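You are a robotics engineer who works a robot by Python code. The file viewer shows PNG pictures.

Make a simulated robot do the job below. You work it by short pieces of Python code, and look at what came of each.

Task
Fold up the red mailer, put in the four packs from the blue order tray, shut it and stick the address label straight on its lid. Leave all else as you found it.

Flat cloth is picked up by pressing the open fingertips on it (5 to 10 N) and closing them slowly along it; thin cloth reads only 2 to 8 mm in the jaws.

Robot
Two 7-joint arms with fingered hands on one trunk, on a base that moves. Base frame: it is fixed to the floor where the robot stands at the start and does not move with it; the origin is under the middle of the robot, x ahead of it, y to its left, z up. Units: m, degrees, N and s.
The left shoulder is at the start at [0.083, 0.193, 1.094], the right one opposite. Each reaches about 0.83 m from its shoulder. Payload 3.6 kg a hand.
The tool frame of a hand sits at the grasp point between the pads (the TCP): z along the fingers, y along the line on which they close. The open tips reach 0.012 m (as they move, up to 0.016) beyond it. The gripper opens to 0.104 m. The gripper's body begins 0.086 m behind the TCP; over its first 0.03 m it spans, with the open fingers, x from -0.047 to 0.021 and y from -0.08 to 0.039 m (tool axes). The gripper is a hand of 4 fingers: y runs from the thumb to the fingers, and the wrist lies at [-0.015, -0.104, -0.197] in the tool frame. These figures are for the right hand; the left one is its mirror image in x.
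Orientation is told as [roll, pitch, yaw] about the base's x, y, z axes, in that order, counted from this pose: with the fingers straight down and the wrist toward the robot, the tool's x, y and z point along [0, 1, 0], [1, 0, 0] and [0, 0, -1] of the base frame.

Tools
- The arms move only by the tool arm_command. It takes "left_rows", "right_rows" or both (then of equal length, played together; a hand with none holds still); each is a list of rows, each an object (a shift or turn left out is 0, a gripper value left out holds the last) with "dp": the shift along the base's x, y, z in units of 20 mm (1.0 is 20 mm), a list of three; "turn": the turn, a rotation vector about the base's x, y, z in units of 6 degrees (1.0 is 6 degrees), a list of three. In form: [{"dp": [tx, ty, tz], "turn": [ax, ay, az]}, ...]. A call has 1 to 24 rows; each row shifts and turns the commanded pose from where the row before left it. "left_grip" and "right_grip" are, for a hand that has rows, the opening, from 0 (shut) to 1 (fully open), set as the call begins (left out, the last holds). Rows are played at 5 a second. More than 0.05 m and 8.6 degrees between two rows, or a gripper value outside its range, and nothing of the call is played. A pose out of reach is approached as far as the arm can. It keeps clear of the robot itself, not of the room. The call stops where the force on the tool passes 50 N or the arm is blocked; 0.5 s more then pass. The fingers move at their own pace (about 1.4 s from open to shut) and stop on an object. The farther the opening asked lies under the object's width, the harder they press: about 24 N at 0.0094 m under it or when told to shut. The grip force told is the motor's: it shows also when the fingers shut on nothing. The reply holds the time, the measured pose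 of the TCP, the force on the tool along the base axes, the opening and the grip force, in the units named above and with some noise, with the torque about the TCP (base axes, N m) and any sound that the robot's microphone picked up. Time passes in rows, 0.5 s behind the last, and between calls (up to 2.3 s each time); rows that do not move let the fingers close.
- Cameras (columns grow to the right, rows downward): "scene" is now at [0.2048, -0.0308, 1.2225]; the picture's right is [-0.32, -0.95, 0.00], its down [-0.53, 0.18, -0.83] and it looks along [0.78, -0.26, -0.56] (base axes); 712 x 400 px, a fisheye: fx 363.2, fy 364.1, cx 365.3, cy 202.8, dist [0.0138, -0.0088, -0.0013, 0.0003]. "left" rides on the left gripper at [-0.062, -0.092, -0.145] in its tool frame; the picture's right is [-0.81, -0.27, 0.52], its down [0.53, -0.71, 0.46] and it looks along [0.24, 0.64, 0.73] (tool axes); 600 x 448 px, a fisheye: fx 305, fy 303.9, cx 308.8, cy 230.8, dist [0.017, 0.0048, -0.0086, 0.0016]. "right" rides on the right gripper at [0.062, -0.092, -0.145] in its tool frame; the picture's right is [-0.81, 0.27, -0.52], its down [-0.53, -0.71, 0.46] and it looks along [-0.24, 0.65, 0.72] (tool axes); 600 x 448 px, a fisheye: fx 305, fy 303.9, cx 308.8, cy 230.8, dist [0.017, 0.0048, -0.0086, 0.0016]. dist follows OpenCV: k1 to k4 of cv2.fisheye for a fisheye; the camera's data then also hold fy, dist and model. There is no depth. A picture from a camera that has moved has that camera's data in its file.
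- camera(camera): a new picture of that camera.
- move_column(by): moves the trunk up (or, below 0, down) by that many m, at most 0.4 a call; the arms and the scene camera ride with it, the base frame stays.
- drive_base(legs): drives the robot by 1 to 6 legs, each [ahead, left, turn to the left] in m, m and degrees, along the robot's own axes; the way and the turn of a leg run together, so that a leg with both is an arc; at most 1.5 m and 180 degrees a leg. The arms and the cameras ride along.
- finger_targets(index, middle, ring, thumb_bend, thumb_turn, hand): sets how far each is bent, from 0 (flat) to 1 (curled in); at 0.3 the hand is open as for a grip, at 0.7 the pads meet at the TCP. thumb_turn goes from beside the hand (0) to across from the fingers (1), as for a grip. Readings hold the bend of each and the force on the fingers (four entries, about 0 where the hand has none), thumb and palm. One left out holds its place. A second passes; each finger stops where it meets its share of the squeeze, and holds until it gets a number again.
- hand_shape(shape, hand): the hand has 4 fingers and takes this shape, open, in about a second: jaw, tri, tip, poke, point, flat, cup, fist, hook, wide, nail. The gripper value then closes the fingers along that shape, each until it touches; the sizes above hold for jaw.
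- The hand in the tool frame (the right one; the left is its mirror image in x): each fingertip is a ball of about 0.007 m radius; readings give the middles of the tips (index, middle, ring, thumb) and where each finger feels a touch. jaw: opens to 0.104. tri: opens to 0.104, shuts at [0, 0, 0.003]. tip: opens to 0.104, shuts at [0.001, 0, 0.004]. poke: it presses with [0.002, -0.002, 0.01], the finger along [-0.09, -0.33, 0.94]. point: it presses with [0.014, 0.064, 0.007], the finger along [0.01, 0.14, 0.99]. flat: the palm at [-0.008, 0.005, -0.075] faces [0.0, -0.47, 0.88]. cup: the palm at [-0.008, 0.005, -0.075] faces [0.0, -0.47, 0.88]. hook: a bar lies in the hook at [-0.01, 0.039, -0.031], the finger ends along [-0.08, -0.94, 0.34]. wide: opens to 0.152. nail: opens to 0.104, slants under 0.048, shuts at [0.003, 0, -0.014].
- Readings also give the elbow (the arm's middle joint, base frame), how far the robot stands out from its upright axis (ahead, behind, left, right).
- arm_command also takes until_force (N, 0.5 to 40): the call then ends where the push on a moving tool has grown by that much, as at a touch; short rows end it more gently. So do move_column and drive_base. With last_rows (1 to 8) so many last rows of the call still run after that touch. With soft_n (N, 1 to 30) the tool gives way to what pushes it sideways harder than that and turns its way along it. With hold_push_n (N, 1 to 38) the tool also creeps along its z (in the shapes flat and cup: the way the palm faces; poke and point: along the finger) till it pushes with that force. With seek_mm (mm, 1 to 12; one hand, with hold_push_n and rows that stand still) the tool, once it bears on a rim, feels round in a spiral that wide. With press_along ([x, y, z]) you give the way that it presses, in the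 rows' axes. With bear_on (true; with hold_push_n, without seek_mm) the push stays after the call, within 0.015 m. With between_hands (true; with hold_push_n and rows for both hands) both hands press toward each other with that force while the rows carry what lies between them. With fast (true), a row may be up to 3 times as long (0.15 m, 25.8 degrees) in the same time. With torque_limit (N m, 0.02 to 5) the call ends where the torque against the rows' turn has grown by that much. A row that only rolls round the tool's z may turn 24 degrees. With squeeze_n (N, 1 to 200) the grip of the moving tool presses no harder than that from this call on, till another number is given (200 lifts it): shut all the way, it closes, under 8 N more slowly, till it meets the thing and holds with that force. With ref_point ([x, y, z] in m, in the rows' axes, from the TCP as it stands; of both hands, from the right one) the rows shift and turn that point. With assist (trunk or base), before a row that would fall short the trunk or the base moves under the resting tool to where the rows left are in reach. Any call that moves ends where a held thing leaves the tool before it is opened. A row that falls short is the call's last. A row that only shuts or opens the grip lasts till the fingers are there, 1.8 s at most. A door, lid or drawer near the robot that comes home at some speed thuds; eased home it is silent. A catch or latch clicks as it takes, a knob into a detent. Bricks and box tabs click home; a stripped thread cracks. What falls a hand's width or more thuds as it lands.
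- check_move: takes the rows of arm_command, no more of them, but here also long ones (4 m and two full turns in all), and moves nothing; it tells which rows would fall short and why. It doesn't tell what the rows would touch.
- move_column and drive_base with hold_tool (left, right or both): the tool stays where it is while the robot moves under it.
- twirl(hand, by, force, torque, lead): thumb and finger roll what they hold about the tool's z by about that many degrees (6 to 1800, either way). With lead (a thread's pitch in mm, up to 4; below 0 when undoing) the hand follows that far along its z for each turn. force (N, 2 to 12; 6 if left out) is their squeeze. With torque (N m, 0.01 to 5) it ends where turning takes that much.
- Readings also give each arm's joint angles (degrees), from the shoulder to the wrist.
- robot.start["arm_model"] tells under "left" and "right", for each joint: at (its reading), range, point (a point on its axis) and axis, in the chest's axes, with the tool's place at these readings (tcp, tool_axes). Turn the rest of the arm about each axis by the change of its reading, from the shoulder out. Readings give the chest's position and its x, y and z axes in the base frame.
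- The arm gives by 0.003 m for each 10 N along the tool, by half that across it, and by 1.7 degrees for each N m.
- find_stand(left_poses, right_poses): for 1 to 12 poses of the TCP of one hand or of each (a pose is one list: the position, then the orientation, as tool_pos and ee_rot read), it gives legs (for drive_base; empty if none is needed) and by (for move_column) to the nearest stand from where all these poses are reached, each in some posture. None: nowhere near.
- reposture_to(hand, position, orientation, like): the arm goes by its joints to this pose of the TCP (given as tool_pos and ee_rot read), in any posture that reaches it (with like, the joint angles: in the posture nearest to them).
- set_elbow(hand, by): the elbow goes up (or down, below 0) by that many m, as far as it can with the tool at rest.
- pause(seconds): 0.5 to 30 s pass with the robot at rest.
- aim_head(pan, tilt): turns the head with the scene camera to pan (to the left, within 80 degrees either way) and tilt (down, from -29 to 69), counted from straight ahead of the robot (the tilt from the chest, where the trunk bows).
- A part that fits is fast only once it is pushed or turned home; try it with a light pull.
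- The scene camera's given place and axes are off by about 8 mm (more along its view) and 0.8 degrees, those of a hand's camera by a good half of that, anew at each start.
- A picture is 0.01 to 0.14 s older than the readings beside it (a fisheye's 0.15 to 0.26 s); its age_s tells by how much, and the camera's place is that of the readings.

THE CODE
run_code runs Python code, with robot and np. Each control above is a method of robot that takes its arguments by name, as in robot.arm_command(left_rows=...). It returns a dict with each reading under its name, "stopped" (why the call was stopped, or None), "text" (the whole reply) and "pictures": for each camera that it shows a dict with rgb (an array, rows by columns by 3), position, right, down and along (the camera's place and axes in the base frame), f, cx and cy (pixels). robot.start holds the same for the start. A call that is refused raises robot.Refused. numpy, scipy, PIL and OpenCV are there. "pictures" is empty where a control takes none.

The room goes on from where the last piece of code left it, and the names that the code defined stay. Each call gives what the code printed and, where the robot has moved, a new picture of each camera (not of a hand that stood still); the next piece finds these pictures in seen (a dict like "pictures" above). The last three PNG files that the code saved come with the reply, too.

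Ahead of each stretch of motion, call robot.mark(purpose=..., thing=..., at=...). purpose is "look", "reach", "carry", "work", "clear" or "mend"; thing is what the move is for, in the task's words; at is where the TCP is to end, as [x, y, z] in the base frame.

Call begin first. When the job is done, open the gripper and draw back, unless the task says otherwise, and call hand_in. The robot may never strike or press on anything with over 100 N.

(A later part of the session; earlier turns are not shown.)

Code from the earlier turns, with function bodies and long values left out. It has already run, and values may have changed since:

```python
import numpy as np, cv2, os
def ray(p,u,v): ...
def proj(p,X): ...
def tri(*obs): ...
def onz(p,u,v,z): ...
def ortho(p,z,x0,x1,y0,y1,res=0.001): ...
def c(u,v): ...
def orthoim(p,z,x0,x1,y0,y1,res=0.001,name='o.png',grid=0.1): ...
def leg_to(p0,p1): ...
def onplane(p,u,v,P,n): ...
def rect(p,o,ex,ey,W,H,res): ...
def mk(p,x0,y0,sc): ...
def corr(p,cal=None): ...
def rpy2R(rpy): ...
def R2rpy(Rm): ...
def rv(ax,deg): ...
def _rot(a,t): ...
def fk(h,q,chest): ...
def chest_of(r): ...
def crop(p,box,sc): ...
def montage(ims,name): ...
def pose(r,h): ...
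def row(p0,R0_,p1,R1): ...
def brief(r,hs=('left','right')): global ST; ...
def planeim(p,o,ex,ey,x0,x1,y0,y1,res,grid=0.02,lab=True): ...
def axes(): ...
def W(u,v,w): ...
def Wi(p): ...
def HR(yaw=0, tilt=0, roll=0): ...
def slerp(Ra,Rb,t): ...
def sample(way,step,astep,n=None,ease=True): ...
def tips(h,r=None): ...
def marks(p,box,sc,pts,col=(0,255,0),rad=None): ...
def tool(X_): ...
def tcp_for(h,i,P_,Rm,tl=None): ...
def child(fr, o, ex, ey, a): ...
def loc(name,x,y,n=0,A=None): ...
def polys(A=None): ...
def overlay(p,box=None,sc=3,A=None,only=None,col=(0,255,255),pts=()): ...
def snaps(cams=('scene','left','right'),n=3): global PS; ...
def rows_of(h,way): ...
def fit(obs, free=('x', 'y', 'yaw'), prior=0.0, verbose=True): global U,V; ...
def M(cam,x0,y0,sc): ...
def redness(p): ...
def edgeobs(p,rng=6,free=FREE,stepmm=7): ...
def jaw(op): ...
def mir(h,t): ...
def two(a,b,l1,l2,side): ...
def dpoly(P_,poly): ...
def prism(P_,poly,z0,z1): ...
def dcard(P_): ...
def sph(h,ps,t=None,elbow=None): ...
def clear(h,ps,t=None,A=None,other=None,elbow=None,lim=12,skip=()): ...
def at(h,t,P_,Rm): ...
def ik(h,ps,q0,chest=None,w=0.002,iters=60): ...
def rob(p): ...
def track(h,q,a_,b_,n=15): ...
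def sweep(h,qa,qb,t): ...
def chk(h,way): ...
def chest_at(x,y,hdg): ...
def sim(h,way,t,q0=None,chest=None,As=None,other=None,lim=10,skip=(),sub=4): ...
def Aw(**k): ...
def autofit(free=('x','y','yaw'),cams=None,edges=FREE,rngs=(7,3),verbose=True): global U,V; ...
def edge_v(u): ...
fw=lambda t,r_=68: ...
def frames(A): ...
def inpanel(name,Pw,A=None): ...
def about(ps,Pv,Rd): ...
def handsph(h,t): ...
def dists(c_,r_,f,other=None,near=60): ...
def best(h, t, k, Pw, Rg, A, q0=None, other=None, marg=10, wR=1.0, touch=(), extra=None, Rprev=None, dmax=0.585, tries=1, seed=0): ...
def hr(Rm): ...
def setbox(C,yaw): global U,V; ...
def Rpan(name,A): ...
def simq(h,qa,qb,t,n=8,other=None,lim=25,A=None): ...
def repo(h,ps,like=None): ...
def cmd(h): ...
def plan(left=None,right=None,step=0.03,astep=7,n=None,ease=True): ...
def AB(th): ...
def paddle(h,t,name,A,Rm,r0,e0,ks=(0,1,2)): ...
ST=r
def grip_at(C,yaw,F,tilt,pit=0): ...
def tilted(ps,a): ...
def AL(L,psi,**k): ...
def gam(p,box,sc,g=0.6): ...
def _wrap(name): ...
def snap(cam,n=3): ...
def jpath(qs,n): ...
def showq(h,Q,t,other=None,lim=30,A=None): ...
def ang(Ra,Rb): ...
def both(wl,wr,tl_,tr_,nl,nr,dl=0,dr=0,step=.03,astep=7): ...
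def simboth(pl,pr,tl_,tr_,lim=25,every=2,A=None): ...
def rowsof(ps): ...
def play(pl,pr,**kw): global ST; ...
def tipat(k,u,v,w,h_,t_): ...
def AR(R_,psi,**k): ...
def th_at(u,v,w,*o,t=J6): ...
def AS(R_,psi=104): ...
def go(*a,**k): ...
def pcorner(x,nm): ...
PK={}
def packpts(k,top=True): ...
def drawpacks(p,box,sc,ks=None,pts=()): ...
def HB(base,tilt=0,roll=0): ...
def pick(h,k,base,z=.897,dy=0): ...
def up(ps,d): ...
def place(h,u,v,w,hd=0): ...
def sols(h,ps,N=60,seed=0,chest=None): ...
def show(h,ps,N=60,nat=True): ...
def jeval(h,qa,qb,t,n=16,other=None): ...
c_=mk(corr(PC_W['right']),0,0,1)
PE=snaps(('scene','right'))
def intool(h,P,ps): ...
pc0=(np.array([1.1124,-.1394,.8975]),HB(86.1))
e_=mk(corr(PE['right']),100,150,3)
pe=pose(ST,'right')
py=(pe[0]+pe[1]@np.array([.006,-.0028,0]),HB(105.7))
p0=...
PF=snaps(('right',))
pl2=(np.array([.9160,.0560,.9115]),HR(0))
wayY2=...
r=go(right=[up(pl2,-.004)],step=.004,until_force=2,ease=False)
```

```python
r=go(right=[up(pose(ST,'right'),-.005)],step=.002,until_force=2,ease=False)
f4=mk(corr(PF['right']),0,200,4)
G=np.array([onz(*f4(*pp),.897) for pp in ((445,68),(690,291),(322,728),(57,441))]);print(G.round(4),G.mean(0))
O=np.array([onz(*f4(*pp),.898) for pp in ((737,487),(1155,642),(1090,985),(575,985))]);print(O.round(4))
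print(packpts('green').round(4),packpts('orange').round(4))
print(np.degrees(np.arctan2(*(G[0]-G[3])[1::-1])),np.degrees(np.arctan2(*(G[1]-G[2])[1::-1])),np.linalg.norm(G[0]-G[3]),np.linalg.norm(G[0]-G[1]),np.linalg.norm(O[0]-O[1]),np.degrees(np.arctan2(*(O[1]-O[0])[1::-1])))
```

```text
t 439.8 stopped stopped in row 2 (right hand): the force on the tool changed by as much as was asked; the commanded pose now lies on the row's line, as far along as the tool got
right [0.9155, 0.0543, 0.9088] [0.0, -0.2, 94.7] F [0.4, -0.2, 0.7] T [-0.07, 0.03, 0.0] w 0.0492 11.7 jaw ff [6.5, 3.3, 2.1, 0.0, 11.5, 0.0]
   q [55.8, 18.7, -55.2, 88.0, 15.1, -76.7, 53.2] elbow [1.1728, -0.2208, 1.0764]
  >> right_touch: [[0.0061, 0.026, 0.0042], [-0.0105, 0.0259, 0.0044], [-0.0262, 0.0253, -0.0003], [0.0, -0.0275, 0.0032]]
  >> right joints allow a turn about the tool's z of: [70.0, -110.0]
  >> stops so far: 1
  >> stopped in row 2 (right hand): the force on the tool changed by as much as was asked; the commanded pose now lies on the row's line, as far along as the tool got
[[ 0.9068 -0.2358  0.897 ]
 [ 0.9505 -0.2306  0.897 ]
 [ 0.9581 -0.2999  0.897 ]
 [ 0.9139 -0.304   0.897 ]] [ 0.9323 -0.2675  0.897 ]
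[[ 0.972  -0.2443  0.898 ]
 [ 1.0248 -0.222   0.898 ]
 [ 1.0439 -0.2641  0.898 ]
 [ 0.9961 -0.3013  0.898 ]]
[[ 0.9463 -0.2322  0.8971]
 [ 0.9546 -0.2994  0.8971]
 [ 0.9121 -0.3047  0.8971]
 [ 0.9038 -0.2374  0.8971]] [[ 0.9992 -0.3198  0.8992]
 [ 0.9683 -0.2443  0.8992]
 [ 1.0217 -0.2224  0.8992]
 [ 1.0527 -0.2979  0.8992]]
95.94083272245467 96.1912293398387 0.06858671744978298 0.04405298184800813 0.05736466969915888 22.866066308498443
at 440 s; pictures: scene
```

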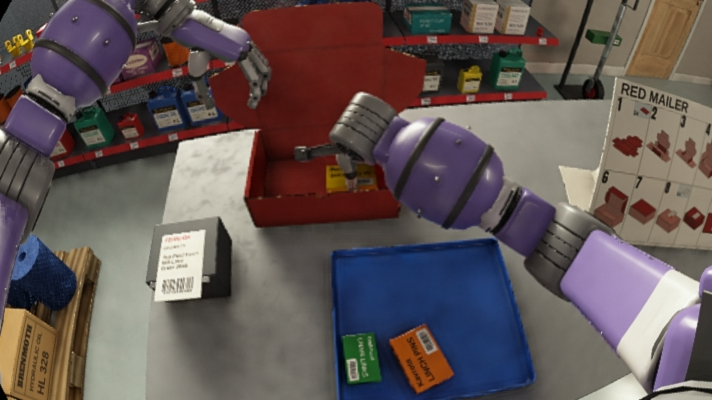

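```python
PK['orange'][:3]=[1.0125,-.2715,112.6];PK['green'][:3]=[.9305,-.268,-83.8]
tj=jaw(.1)
def fl(h,P,hd=-15,roll=65,k=1,t=None):
    s=1 if h=='right' else -1
    return at(h,(t if t is not None else tj)[k],W(s*P[0],P[1],P[2]),HR(s*hd,0,s*roll))
pY=pose(ST,'right')
park=fl('right',(205,50,145))
wr=[up(pY,.03),(W(52,-6,125),HR(0)),(W(105,-12,150),HR(-4,0,18)),park]
po=pick('left','orange',22.6)
wl=[(np.array([.80,-.08,1.08]),HB(8)),(np.array([.94,-.22,1.02]),HB(18)),up(po,.06),up(po,.02)]
pl,pr=both(wl,wr,0,0,17,13,dl=3,dr=0)
simboth(pl,pr,jaw(.072),jaw(.064),lim=30)
print(chk('left',wl+[po]));print(chk('right',wr+[fl('right',P) for P in ((205,97,135),(165,93,133),(155,45,133),(120,22,133),(85,28,133))]))
```

```text
0 [ 86  28 -51  66  92 -93 -58] [ 56  19 -55  89  15 -77  54] 0 0 {} | R {'t2-base': 20, 'f1-base': 25, 'f2-base': 29, 'f0-base': 26, 'th-base': 27, 't3-base': 17, 't1-base': 16, 't0-base': 17, 'th-F': 18, 'f1-B': 18, 'f2-B': 15, 'f0-B': 17, 'f1-lid': 25, 'f2-lid': 21, 'f0-lid': 24, 'palm-Rc': 29, 'f2-Ri': 29, 'palm-Ri': 28, 't2-table': 22, 'f1-table': 27, 'f0-table': 28, 'th-table': 29, 't3-table': 19, 't1-table': 18, 't0-table': 19}
2 [ 86  28 -51  66  92 -93 -58] [ 59  20 -53  94  18 -84  53] 0 0 {} | R {'th-F': 30, 'f1-B': 28, 'f2-B': 27, 'f0-B': 27, 'f1-lid': 19, 'f2-lid': 16, 'f0-lid': 18}
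4 [ 83  30 -51  72  92 -92 -55] [ 61  22 -49 101  24 -90  52] 0 0 {} | R {'f1-lid': 24, 'f2-lid': 21, 'f0-lid': 23, 'f2-dR': 28}
6 [ 76  37 -49  92  93 -87 -42] [ 54  32 -37 108  34 -82  54] 0 0 {} | R {'f0-lid': 28, 'f2-dR': 28, 'f0-dR': 28}
8 [ 70  41 -49 108  91 -82 -32] [ 44  37 -27 109  42 -68  55] 0 0 {} | R {'f2-dR': 30, 'f0-dR': 28}
10 [ 67  41 -52 119  83 -78 -19] [ 34  40 -18 107  52 -54  54] 0 0 {} | R {'f0-dR': 29}
12 [ 64  38 -56 128  72 -76  -5] [ 26  40 -11 103  67 -41  47] 0 0 {} | R {}
14 [ 61  33 -62 135  60 -78   8] [ 25  40  -9 101  72 -39  44] 0 0 {} | R {}
16 [ 56  26 -70 137  45 -80  17] [ 25  40  -9 101  72 -39  44] 0 0 {} | R {}
18 [ 50  19 -77 134  31 -82  23] [ 25  40  -9 101  72 -39  44] 0 0 {} | R {}
20 [ 47  21 -81 129  26 -75  21] [ 25  40  -9 101  72 -39  44] 0 0 {'t2-table': 30, 't3-table': 27, 't1-table': 26, 't0-table': 27, 't2-tray': 8, 'f1-tray': 13, 'f2-tray': 17, 'f0-tray': 14, 'th-tray': 16, 't3-tray': 5, 't1-tray': 4, 't0-tray': 5} | R {}
every row is in reach
every row is in reach
at 440 s; pictures: scene
```

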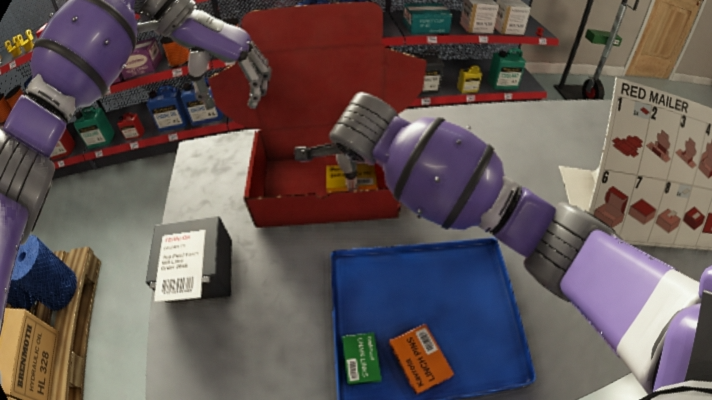

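```python
robot.mark(purpose='clear',thing='yellow pack',at=[float(x) for x in park[0]])
r=robot.arm_command(right_rows=[{'dp':[0,0,0]}],right_grip=.62);brief(r,[])
robot.mark(purpose='reach',thing='orange pack in the blue order tray',at=[float(x) for x in po[0]])
pl,pr=both(wl,wr,0,0,16,13,dl=3,dr=0)
r=play(pl,pr,left_grip=.68)
PG=snaps()
drawpacks(PG['left'],(150,150,520,448),3,ks=['orange','green'],pts=list(tips('left'))+list(tips('left')-[0,0,.015])).save('a.png')
```

```text
t 441.0 stopped None
  >> right joints allow a turn about the tool's z of: [70.0, -110.0]
  >> stops so far: 1
t 445.3 stopped None
left [1.014, -0.2745, 0.9179] [0.0, 0.1, 22.3] F [0.6, 0.7, -0.4] T [-0.06, -0.02, 0.01] w 0.0681 0.1 jaw ff [0.0, 0.0, 0.0, 0.1, 0.0, 0.0]
   q [46.1, 20.4, -80.4, 129.3, 26.1, -75.5, 19.9] elbow [0.6358, -0.3279, 1.0395]
right [1.0586, 0.0618, 1.0368] [65.3, 0.2, 79.8] F [0.1, -0.4, 0.0] T [0.01, 0.0, -0.02] w 0.0641 0.1 jaw ff [0.0, 0.0, 0.0, 0.0, 0.0, 0.0]
   q [24.8, 38.7, -8.0, 100.7, 72.1, -40.0, 42.7] elbow [1.3002, -0.3484, 1.0532]
  >> left joints allow a turn about the tool's z of: [220.0, -70.0]
  >> right joints allow a turn about the tool's z of: [160.0, -110.0]
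  >> stops so far: 1
at 445 s; pictures: scene, right, left, a.png
```

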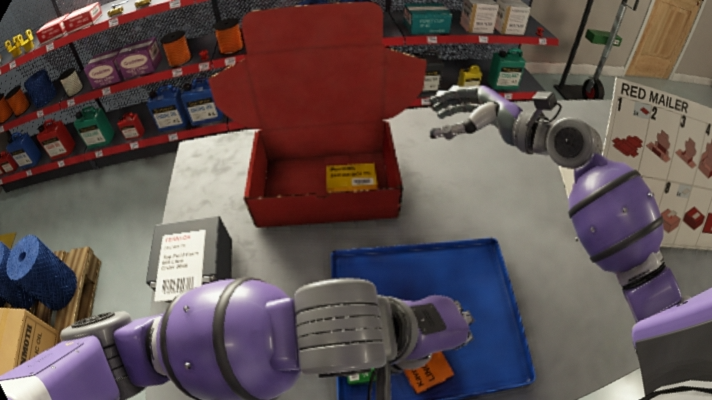

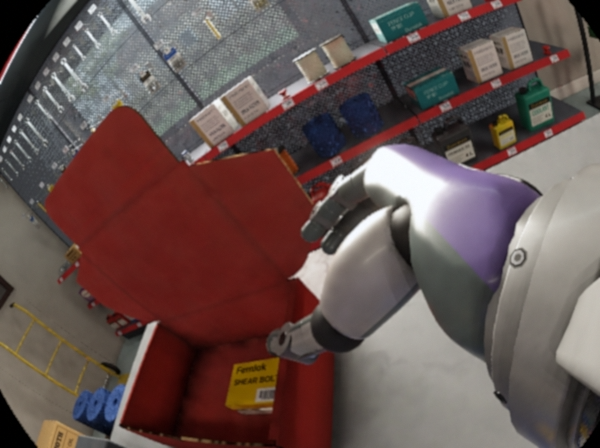

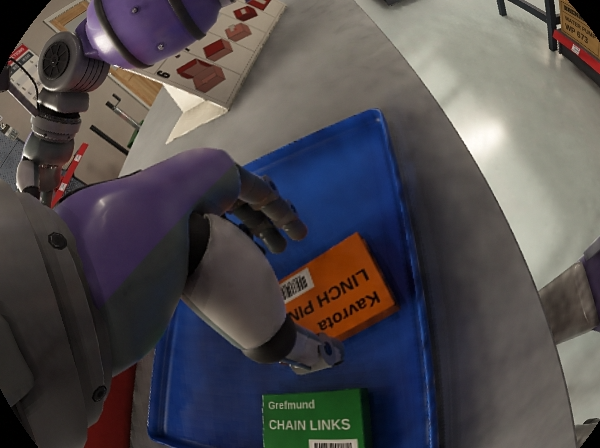

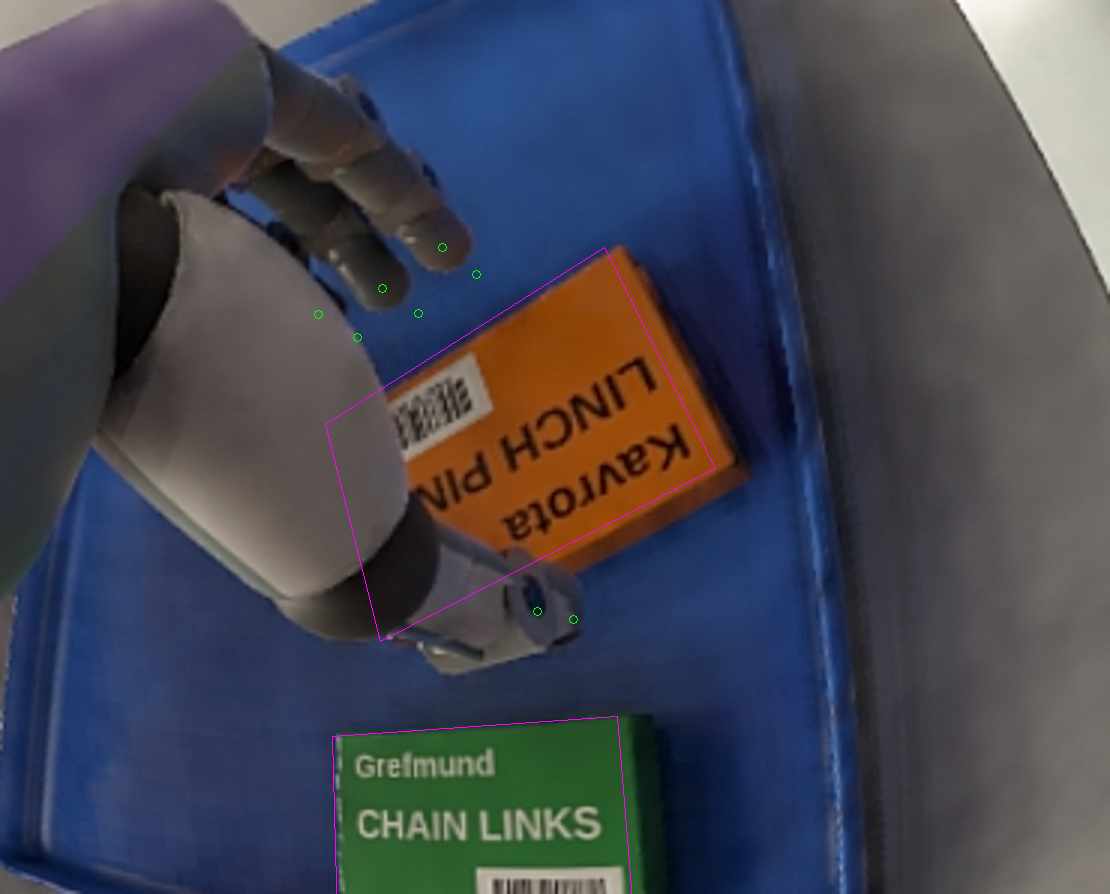

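```python
pg=pose(ST,'left');po2=(np.array([1.0137,-.2742,.8970]),HB(22.6))
r=go(left=[po2],step=.005,until_force=3,ease=False)
if not r['stopped']:
    r=robot.arm_command(left_rows=[{'dp':[0,0,0]}],left_grip=0,squeeze_n=12);brief(r,['left'])
p0=pose(ST,'left');pl3=(W(-48,-4,13.5),HR(-90))
wayO=[up(p0,.03),(p0[0]+[-.04,.05,.10],HB(20)),(W(-25,-110,132),HR(-86)),(W(-46,-16,128),HR(-90)),up(pl3,.09),up(pl3,.012)]
print(chk('left',wayO+[pl3]));q=sim('left',wayO+[pl3],jaw(.057),lim=45,other=sph('right',pose(ST,'right'),elbow=ST['right_elbow']))
```

```text
t 446.7 stopped None
left [1.0141, -0.2744, 0.8988] [0.0, 0.2, 22.8] F [-0.6, 0.3, -0.3] T [0.02, -0.02, 0.0] w 0.0681 0.1 jaw ff [0.0, 0.0, 0.0, 0.0, 0.1, 0.1]
   q [44.3, 21.2, -81.4, 126.5, 23.9, -71.9, 19.1] elbow [0.6303, -0.3357, 1.0314]
  >> left joints allow a turn about the tool's z of: [220.0, -60.0]
  >> stops so far: 1
t 448.1 stopped None
left [1.0144, -0.2746, 0.8991] [-0.1, 0.1, 22.8] F [0.2, 0.4, -0.3] T [-0.03, 0.0, 0.02] w 0.0526 12.1 jaw ff [6.5, 3.0, 2.2, 0.0, 11.2, 0.0]
   q [44.2, 21.2, -81.4, 126.6, 23.9, -71.8, 19.1] elbow [0.6303, -0.3357, 1.0314]
  >> left_touch: [[-0.0058, 0.0299, 0.0039], [0.011, 0.0294, 0.0041], [0.0283, 0.0278, 0.0002], [-0.0016, -0.0287, 0.0033]]
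  >> left joints allow a turn about the tool's z of: [220.0, -60.0]
  >> stops so far: 1
every row is in reach
0 [ 46  20 -80 131  27 -78  21] err 0 d 0.305 [ 0.64 -0.32  1.04] {'t2-table': 42, 't3-table': 39, 't1-table': 38, 't0-table': 39, 't2-tray': 20, 'f1-tray': 25, 'f2-tray': 29, 'f0-tray': 26, 'th-tray': 28, 't3-tray': 17, 't1-tray': 16, 't0-tray': 17}
1 [ 57  24 -68 133  47 -80  16] err 0 d 0.292 [ 0.61 -0.28  1.08] {}
2 [ 69  34 -58 100  84 -73 -33] err 0 d 0.432 [ 0.55 -0.27  1.15] {'t2-F': 44, 't1-F': 42}
3 [ 77  24 -57  68  90 -79 -57] err 0 d 0.530 [ 0.6  -0.23  1.17] {}
4 [ 77  21 -58  61  90 -77 -62] err 0 d 0.546 [ 0.61 -0.22  1.17] {'palm-lid': 38, 'neck-lid': 35, 'neck-tuck': 35, 'wrist-tuck': 34, 't3-eFL': 43, 'th-L': 39, 't3-L': 36, 'th-Lc': 33, 't3-Lc': 29, 'th-Li': 33, 't3-Li': 28, 'neck-dL': 36}
5 [ 72  17 -59  51  89 -72 -71] err 0 d 0.566 [ 0.64 -0.23  1.14] {'t2-base': 18, 'f1-base': 23, 'f2-base': 27, 'f0-base': 24, 'th-base': 26, 't3-base': 16, 't1-base': 14, 't0-base': 15, 'palm-B': 44, 'palm-lid': 38, 'neck-lid': 35, 'wrist-lid': 32, 'wrist-tuck': 36, 'th-eFL': 16, 't3-eFL': 30, 'th-eBL': 19, 't3-eBL': 31, 'th-L': 14, 'neck-L': 40, 't3-L': 32, 'th-Lc': 8, 'neck-Lc': 36, 'th-Li': 5, 'neck-Li': 38, 't3-Li': 24, 'neck-dL': 34, 'wrist-dL': 21, 't2-table': 20, 'f1-table': 25, 'f2-table': 29, 'f0-table': 26, 'th-table': 28, 't3-table': 18, 't1-table': 16, 't0-table': 17}
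6 [ 71  16 -59  49  89 -71 -73] err 0 d 0.570 [ 0.64 -0.23  1.14] {'t2-base': 6, 'f1-base': 11, 'f2-base': 15, 'f0-base': 12, 'th-base': 14, 't3-base': 4, 't1-base': 2, 't0-base': 3, 'palm-B': 41, 'palm-lid': 38, 'neck-lid': 35, 'wrist-lid': 32, 'wrist-tuck': 39, 'th-eFL': 13, 't3-eFL': 30, 'th-eBL': 15, 'neck-eBL': 38, 't3-eBL': 31, 'palm-L': 45, 'th-L': 14, 'neck-L': 29, 't3-L': 32, 'palm-Lc': 38, 'th-Lc': 12, 'neck-Lc': 25, 'palm-Li': 38, 'th-Li': 6, 'neck-Li': 26, 't3-Li': 24, 'neck-dL': 34, 'wrist-dL': 21, 't2-table': 8, 'f1-table': 13, 'f2-table': 17, 'f0-table': 14, 'th-table': 16, 't3-table': 6, 't1-table': 4, 't0-table': 5}
at 448 s; pictures: scene, left
```

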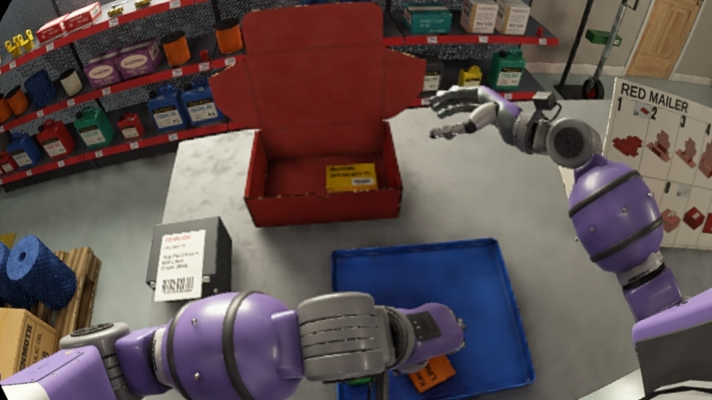

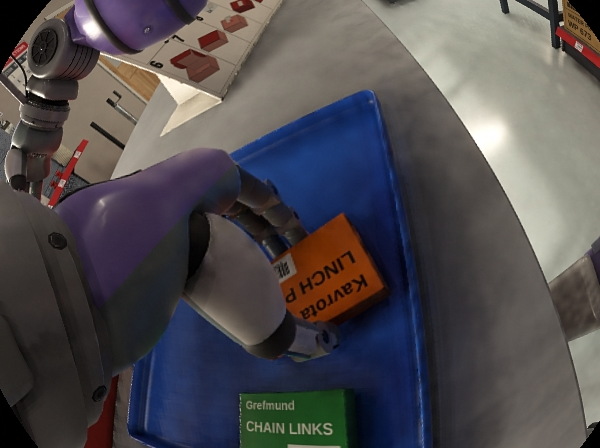

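```python
pl3=(W(-50,-2,15),HR(0))
wayO=[up(p0,.03),(p0[0]+[-.04,.045,.095],HB(35)),(W(0,-140,132),HB(70)),(W(-44,-22,128),HR(-3)),up(pl3,.09),up(pl3,.012)]
c=chk('left',wayO+[pl3]);print(c);q=sim('left',wayO+[pl3],jaw(.066),lim=30,other=sph('right',pose(ST,'right'),elbow=ST['right_elbow']))
```

```text
every row is in reach
0 [ 46  20 -80 131  27 -78  21] err 0 d 0.305 [ 0.64 -0.32  1.04] {'t2-tray': 20, 'f1-tray': 25, 'f2-tray': 29, 'f0-tray': 26, 'th-tray': 28, 't3-tray': 17, 't1-tray': 16, 't0-tray': 17}
1 [ 52  22 -69 137  32 -89  29] err 0 d 0.274 [ 0.62 -0.3   1.06] {}
2 [ 55  26 -54 125  30 -93  42] err 0 d 0.329 [ 0.59 -0.29  1.09] {}
3 [ 61  21 -50 102  24 -91  47] err 0 d 0.423 [ 0.62 -0.26  1.1 ] {}
4 [ 61  20 -51  96  21 -87  48] err 0 d 0.446 [ 0.62 -0.26  1.1 ] {'f1-lid': 18, 'f2-lid': 15, 'f0-lid': 18}
5 [ 55  20 -54  89  16 -76  49] err 0 d 0.470 [ 0.63 -0.28  1.08] {'t2-base': 20, 'f1-base': 25, 'f2-base': 29, 'f0-base': 26, 'th-base': 28, 't3-base': 17, 't1-base': 16, 't0-base': 17, 'th-F': 17, 'f1-B': 19, 'f2-B': 15, 'f0-B': 18, 'f1-lid': 26, 'f2-lid': 22, 'f0-lid': 25, 'f2-Lc': 28, 'palm-Lc': 26, 'f2-Li': 26, 'palm-Li': 26, 't2-table': 22, 'f1-table': 27, 'f0-table': 28, 't3-table': 19, 't1-table': 18, 't0-table': 19}
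6 [ 54  19 -54  87  16 -74  50] err 0 d 0.475 [ 0.63 -0.28  1.07] {'t2-base': 8, 'f1-base': 13, 'f2-base': 17, 'f0-base': 14, 'th-base': 16, 't3-base': 5, 't1-base': 4, 't0-base': 5, 'th-F': 17, 'f1-B': 19, 'f2-B': 15, 'f0-B': 18, 'f2-lid': 30, 'palm-L': 30, 'f2-Lc': 28, 'palm-Lc': 22, 'f2-Li': 26, 'palm-Li': 21, 't2-table': 10, 'f1-table': 15, 'f2-table': 19, 'f0-table': 16, 'th-table': 18, 't3-table': 7, 't1-table': 6, 't0-table': 7}
at 448 s; pictures: scene
```

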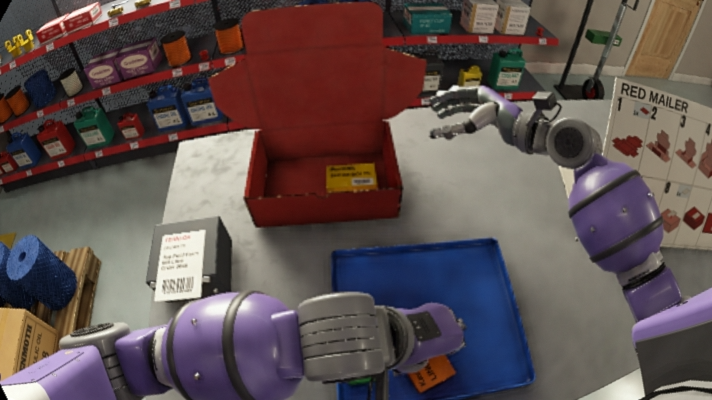

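```python
PH=snaps(('left',));ph=pose(ST,'left')
robot.mark(purpose='carry',thing='orange pack into the red mailer',at=[float(x) for x in pl3[0]])
r=go(left=wayO,step=.03,astep=8)
r=go(left=[up(pl3,-.005)],step=.004,until_force=2,ease=False)
print(Wi(pose(ST,'left')[0]))
PI=snaps(('scene','left'))
overlay(PI['left'],None,2).save('a.png')
pgn=pick('left','green',96.2)
wayG=[up(pl3,.03),(W(-48,-8,112),HR(0)),(W(-30,-90,128),HR(0)),(pgn[0]+[-.01,.06,.10],pgn[1]),(pgn[0]+[0,.012,.045],pgn[1]),up(pgn,.02)]
print(chk('left',wayG+[pgn]));q=sim('left',wayG+[pgn],jaw(.08),lim=20)
```

```text
t 452.3 stopped None
left [0.8178, 0.0444, 0.9062] [0.1, 0.0, 94.6] F [0.6, -0.4, -0.9] T [0.01, 0.03, 0.01] w 0.0522 12.1 jaw ff [5.8, 3.5, 2.4, 0.0, 11.8, 0.0]
   q [55.0, 19.8, -54.2, 88.3, 16.4, -75.0, 49.8] elbow [0.6289, -0.2822, 1.0762]
  >> left_touch: [[-0.0057, 0.0287, 0.0039], [0.0109, 0.028, 0.004], [0.0269, 0.0286, 0.0004], [0.0009, -0.0291, 0.004]]
  >> left joints allow a turn about the tool's z of: [110.0, -100.0]
  >> stops so far: 1
t 453.8 stopped stopped in row 4 (left hand): the force on the tool changed by as much as was asked; the commanded pose now lies on the row's line, as far along as the tool got
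left [0.8197, 0.0466, 0.8965] [0.1, 0.0, 94.6] F [-0.4, -0.6, -0.2] T [0.01, 0.01, -0.01] w 0.0523 12.0 jaw ff [6.5, 3.0, 1.8, 0.0, 11.6, 0.0]
   q [54.4, 19.1, -54.4, 86.5, 15.7, -73.2, 49.8] elbow [0.6304, -0.2849, 1.0732]
  >> left_touch: [[-0.0059, 0.0293, 0.0034], [0.0114, 0.0284, 0.0039], [0.0267, 0.0299, 0.0012], [0.0008, -0.0291, 0.0031]]
  >> left joints allow a turn about the tool's z of: [100.0, -90.0]
  >> stops so far: 1
  >> stopped in row 4 (left hand): the force on the tool changed by as much as was asked; the commanded pose now lies on the row's line, as far along as the tool got
[-49.4948  -0.3456  14.3   ]
every row is in reach
0 [ 56  20 -53  90  18 -78  49] err 0 d 0.465 [ 0.63 -0.28  1.08] {'th-F': 20, 'f1-B': 17, 'f2-B': 13, 'f0-B': 16, 'f1-lid': 17, 'f2-lid': 13, 'f0-lid': 16}
1 [ 61  20 -51  97  22 -88  49] err 0 d 0.441 [ 0.62 -0.26  1.1 ] {'f2-lid': 19}
2 [  56   22  -53  116   19 -101   57] err 0 d 0.367 [ 0.62 -0.28  1.08] {}
3 [  81   15  -97  138   32 -115  113] err 0 d 0.272 [ 0.65 -0.21  1.17] {}
4 [  78    9 -112  137   25 -115  125] err 0 d 0.278 [ 0.68 -0.21  1.15] {}
5 [  75    9 -116  135   21 -114  126] err 0 d 0.287 [ 0.68 -0.22  1.13] {'t2-tray': 8, 'f1-tray': 14, 'f2-tray': 17, 'f0-tray': 15, 'th-tray': 16, 't3-tray': 5, 't1-tray': 4, 't0-tray': 5}
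6 [  74    9 -119  132   18 -111  127] err 0 d 0.300 [ 0.68 -0.22  1.13] {'t2-table': 10, 'f1-table': 15, 'f2-table': 19, 'f0-table': 16, 'th-table': 18, 't3-table': 7, 't1-table': 6, 't0-table': 7, 't2-tray': -7, 'f1-tray': -6, 'f2-tray': -3, 'f0-tray': -5, 'th-tray': -4, 't3-tray': -8, 't1-tray': -7, 't0-tray': -7}
at 454 s; pictures: scene, left, a.png
```

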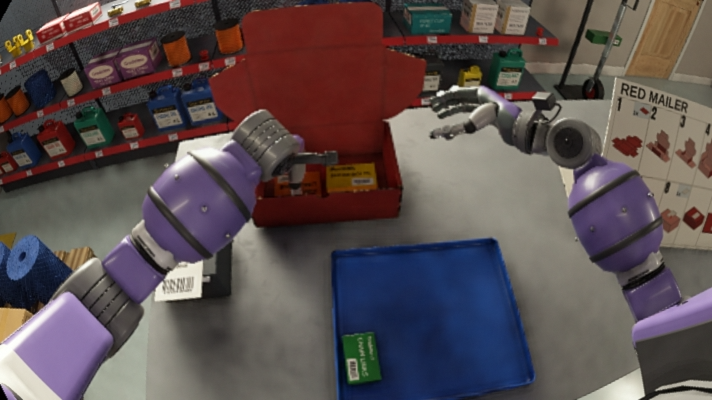

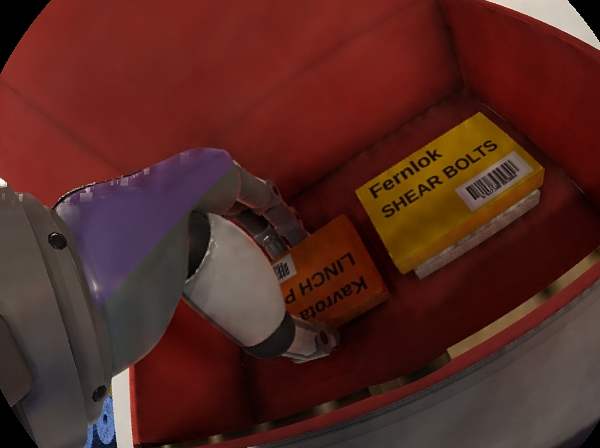

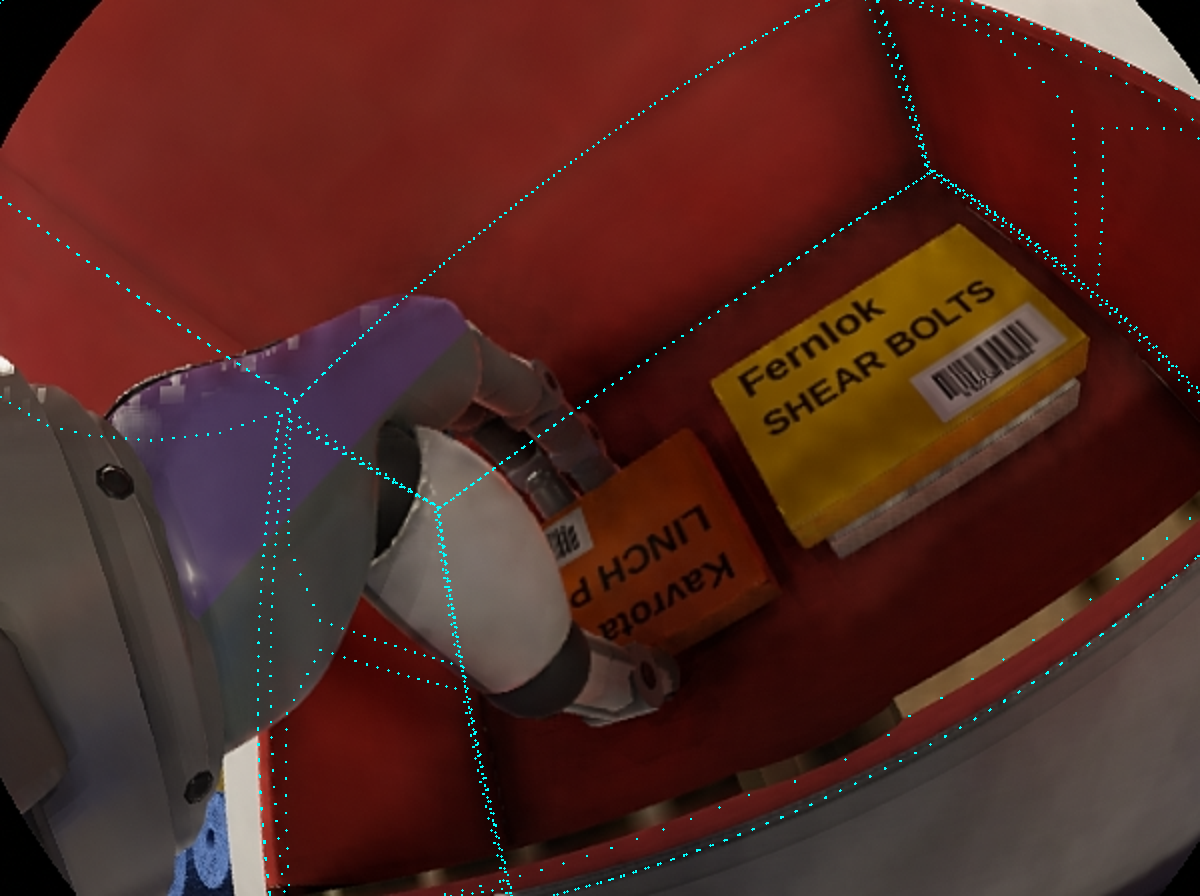

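```python
pO=pose(ST,'left')
robot.mark(purpose='clear',thing='orange pack',at=[float(x) for x in up(pO,.1)[0]])
r=robot.arm_command(left_rows=[{'dp':[0,0,0]}],left_grip=.66);brief(r,[])
robot.mark(purpose='reach',thing='green pack in the blue order tray',at=[float(x) for x in pgn[0]])
wayG=[(pO[0]+[0,-.002,.03],pO[1]),(W(-48,-10,112),HR(0)),(W(-30,-90,126),HR(-4)),(pgn[0]+[-.015,.075,.085],HB(92)),(pgn[0]+[0,.014,.042],pgn[1]),up(pgn,.02)]
print(chk('left',wayG+[pgn]))
r=go(left=wayG,step=.03,left_grip=.79)
PJ=snaps(('scene','left'))
drawpacks(PJ['left'],(150,150,520,448),3,ks=['green'],pts=list(tips('left'))+list(tips('left')-[0,0,.015])).save('a.png')
```

```text
t 455.1 stopped None
  >> left joints allow a turn about the tool's z of: [100.0, -90.0]
  >> stops so far: 1
every row is in reach
t 458.9 stopped None
left [0.9346, -0.2671, 0.9182] [-0.2, -0.3, 96.6] F [-0.3, -0.9, 0.1] T [0.03, -0.05, 0.02] w 0.0822 0.0 jaw ff [0.1, 0.0, 0.0, 0.0, 0.0, 0.0]
   q [73.6, 8.9, -115.0, 134.4, 19.3, -115.2, 124.9] elbow [0.6855, -0.2248, 1.1241]
  >> left joints allow a turn about the tool's z of: [220.0, 0.0]
  >> stops so far: 1
at 459 s; pictures: scene, left, a.png
```

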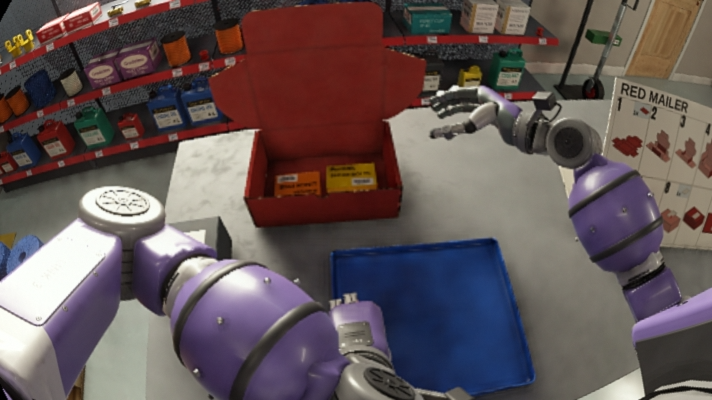

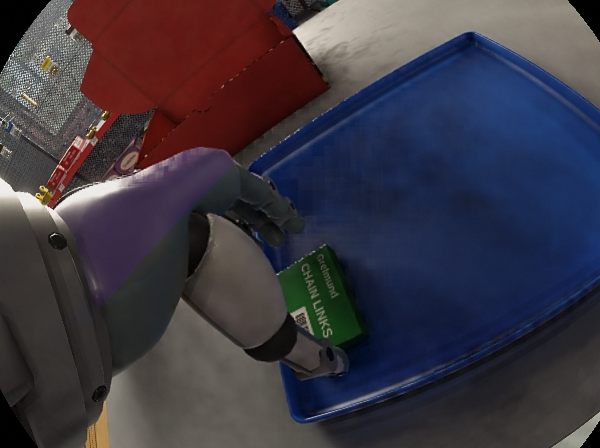

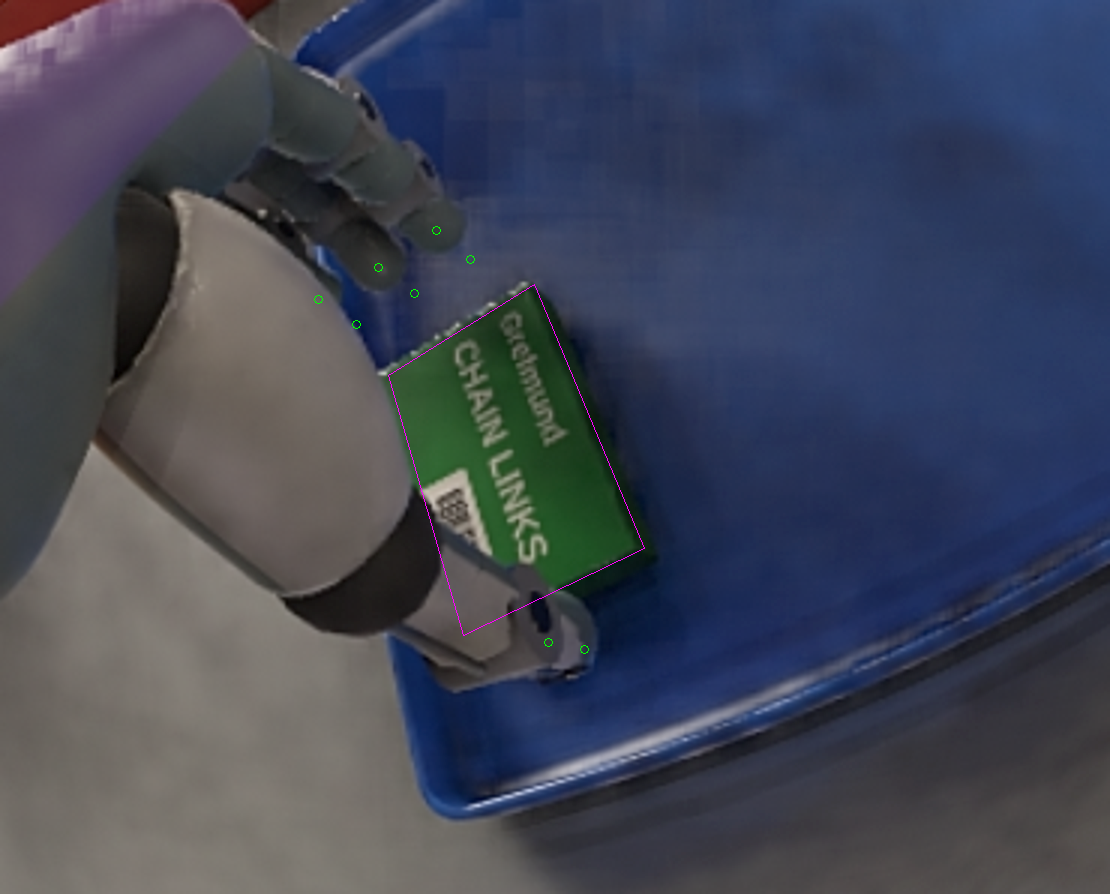

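```python
Rg_=HB(96.3);pg2=(np.array([PK['green'][0],PK['green'][1],.8962])-Rg_@np.array([.0095,-.0005,0]),Rg_);print(pg2[0])
r=go(left=[up(pg2,.014),pg2],step=.005,until_force=3,ease=False)
if not r['stopped']:
    r=robot.arm_command(left_rows=[{'dp':[0,0,0]}],left_grip=0,squeeze_n=12);brief(r,['left'])
p0=pose(ST,'left');pl4=(W(-41,-1,26),HR(0))
wayG2=[(p0[0]+[0,.006,.028],p0[1]),(p0[0]+[-.02,.08,.09],HB(93)),(W(-25,-95,130),HR(-2)),(W(-40,-16,126),HR(0)),up(pl4,.075),up(pl4,.012)]
print(chk('left',wayG2+[pl4]))
```

```text
[ 0.9399 -0.2665  0.8962]
t 460.2 stopped None
left [0.9395, -0.2685, 0.896] [0.3, 0.0, 96.1] F [0.0, -0.1, 0.7] T [0.01, 0.01, 0.0] w 0.0821 0.0 jaw ff [0.1, 0.6, 0.0, 0.0, 0.0, 0.0]
   q [72.8, 8.0, -117.3, 130.5, 18.2, -112.0, 125.1] elbow [0.6853, -0.2274, 1.1174]
  >> left_touch: [-, [0.0073, 0.0485, 0.0121], -, -]
  >> left joints allow a turn about the tool's z of: [360.0, -40.0]
  >> stops so far: 1
t 461.6 stopped None
left [0.9393, -0.2687, 0.8961] [0.3, 0.0, 96.1] F [-0.1, 0.1, 0.3] T [0.11, -0.01, 0.01] w 0.0649 12.2 jaw ff [5.9, 4.9, 1.4, 0.0, 10.8, 0.0]
   q [72.8, 8.0, -117.3, 130.6, 18.1, -112.0, 125.1] elbow [0.6853, -0.2274, 1.1174]
  >> left_touch: [[-0.006, 0.0356, 0.0046], [0.0103, 0.0371, 0.0067], [0.0283, 0.0355, 0.001], [-0.0009, -0.0343, 0.0032]]
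  >> left joints allow a turn about the tool's z of: [360.0, -40.0]
  >> stops so far: 1
every row is in reach
at 462 s; pictures: scene, left
```

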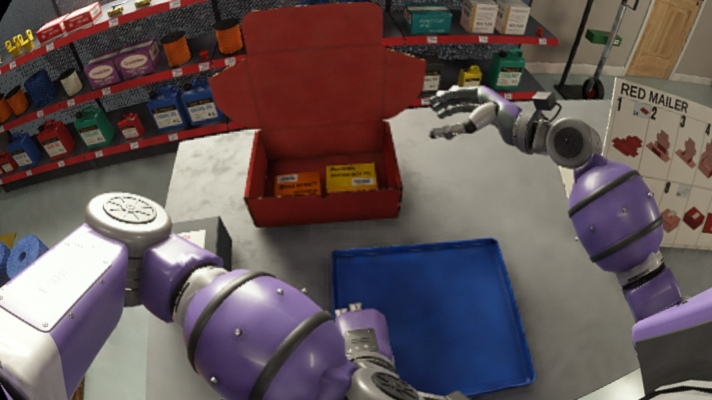

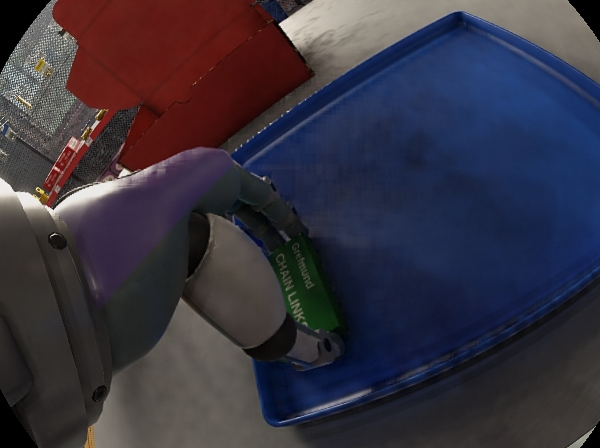

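```python
pl4=(W(-40,-1,25),HR(0))
robot.mark(purpose='carry',thing='green pack into the red mailer',at=[float(x) for x in pl4[0]])
wayG2=[(p0[0]+[0,.006,.028],p0[1]),(p0[0]+[-.02,.08,.09],HB(93)),(W(-25,-95,130),HR(-2)),(W(-40,-16,126),HR(0)),(W(-40,-4,100),HR(0)),up(pl4,.012)]
r=go(left=wayG2,step=.03,quiet=True)
r=go(left=[up(pl4,-.006)],step=.004,until_force=2,ease=False)
print(Wi(pose(ST,'left')[0]))
PK_=snaps()
overlay(PK_['scene'],(190,0,470,250),4).save('a.png')
overlay(PK_['right'],(0,60,400,448),3).save('b.png')
```

```text
t 466.9 stopped stopped in row 5 (left hand): the force on the tool changed by as much as was asked; the commanded pose now lies on the row's line, as far along as the tool got
left [0.8285, 0.047, 0.9099] [0.0, 0.2, 94.7] F [0.6, 0.3, 0.3] T [-0.02, -0.01, 0.01] w 0.0657 12.2 jaw ff [6.5, 4.3, 1.1, 0.1, 11.9, 0.0]
   q [85.4, 24.7, -98.7, 87.0, 36.4, -61.7, 79.5] elbow [0.5987, -0.2208, 1.1965]
  >> left_touch: [[-0.0057, 0.0353, 0.0042], [0.0111, 0.0353, 0.004], [0.0279, 0.0348, 0.0006], [0.0001, -0.035, 0.0034]]
  >> left joints allow a turn about the tool's z of: [40.0, -90.0]
  >> stops so far: 1
  >> stopped in row 5 (left hand): the force on the tool changed by as much as was asked; the commanded pose now lies on the row's line, as far along as the tool got
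[-40.6916  -0.668   27.7   ]
at 467 s; pictures: scene, left, a.png, b.png
```

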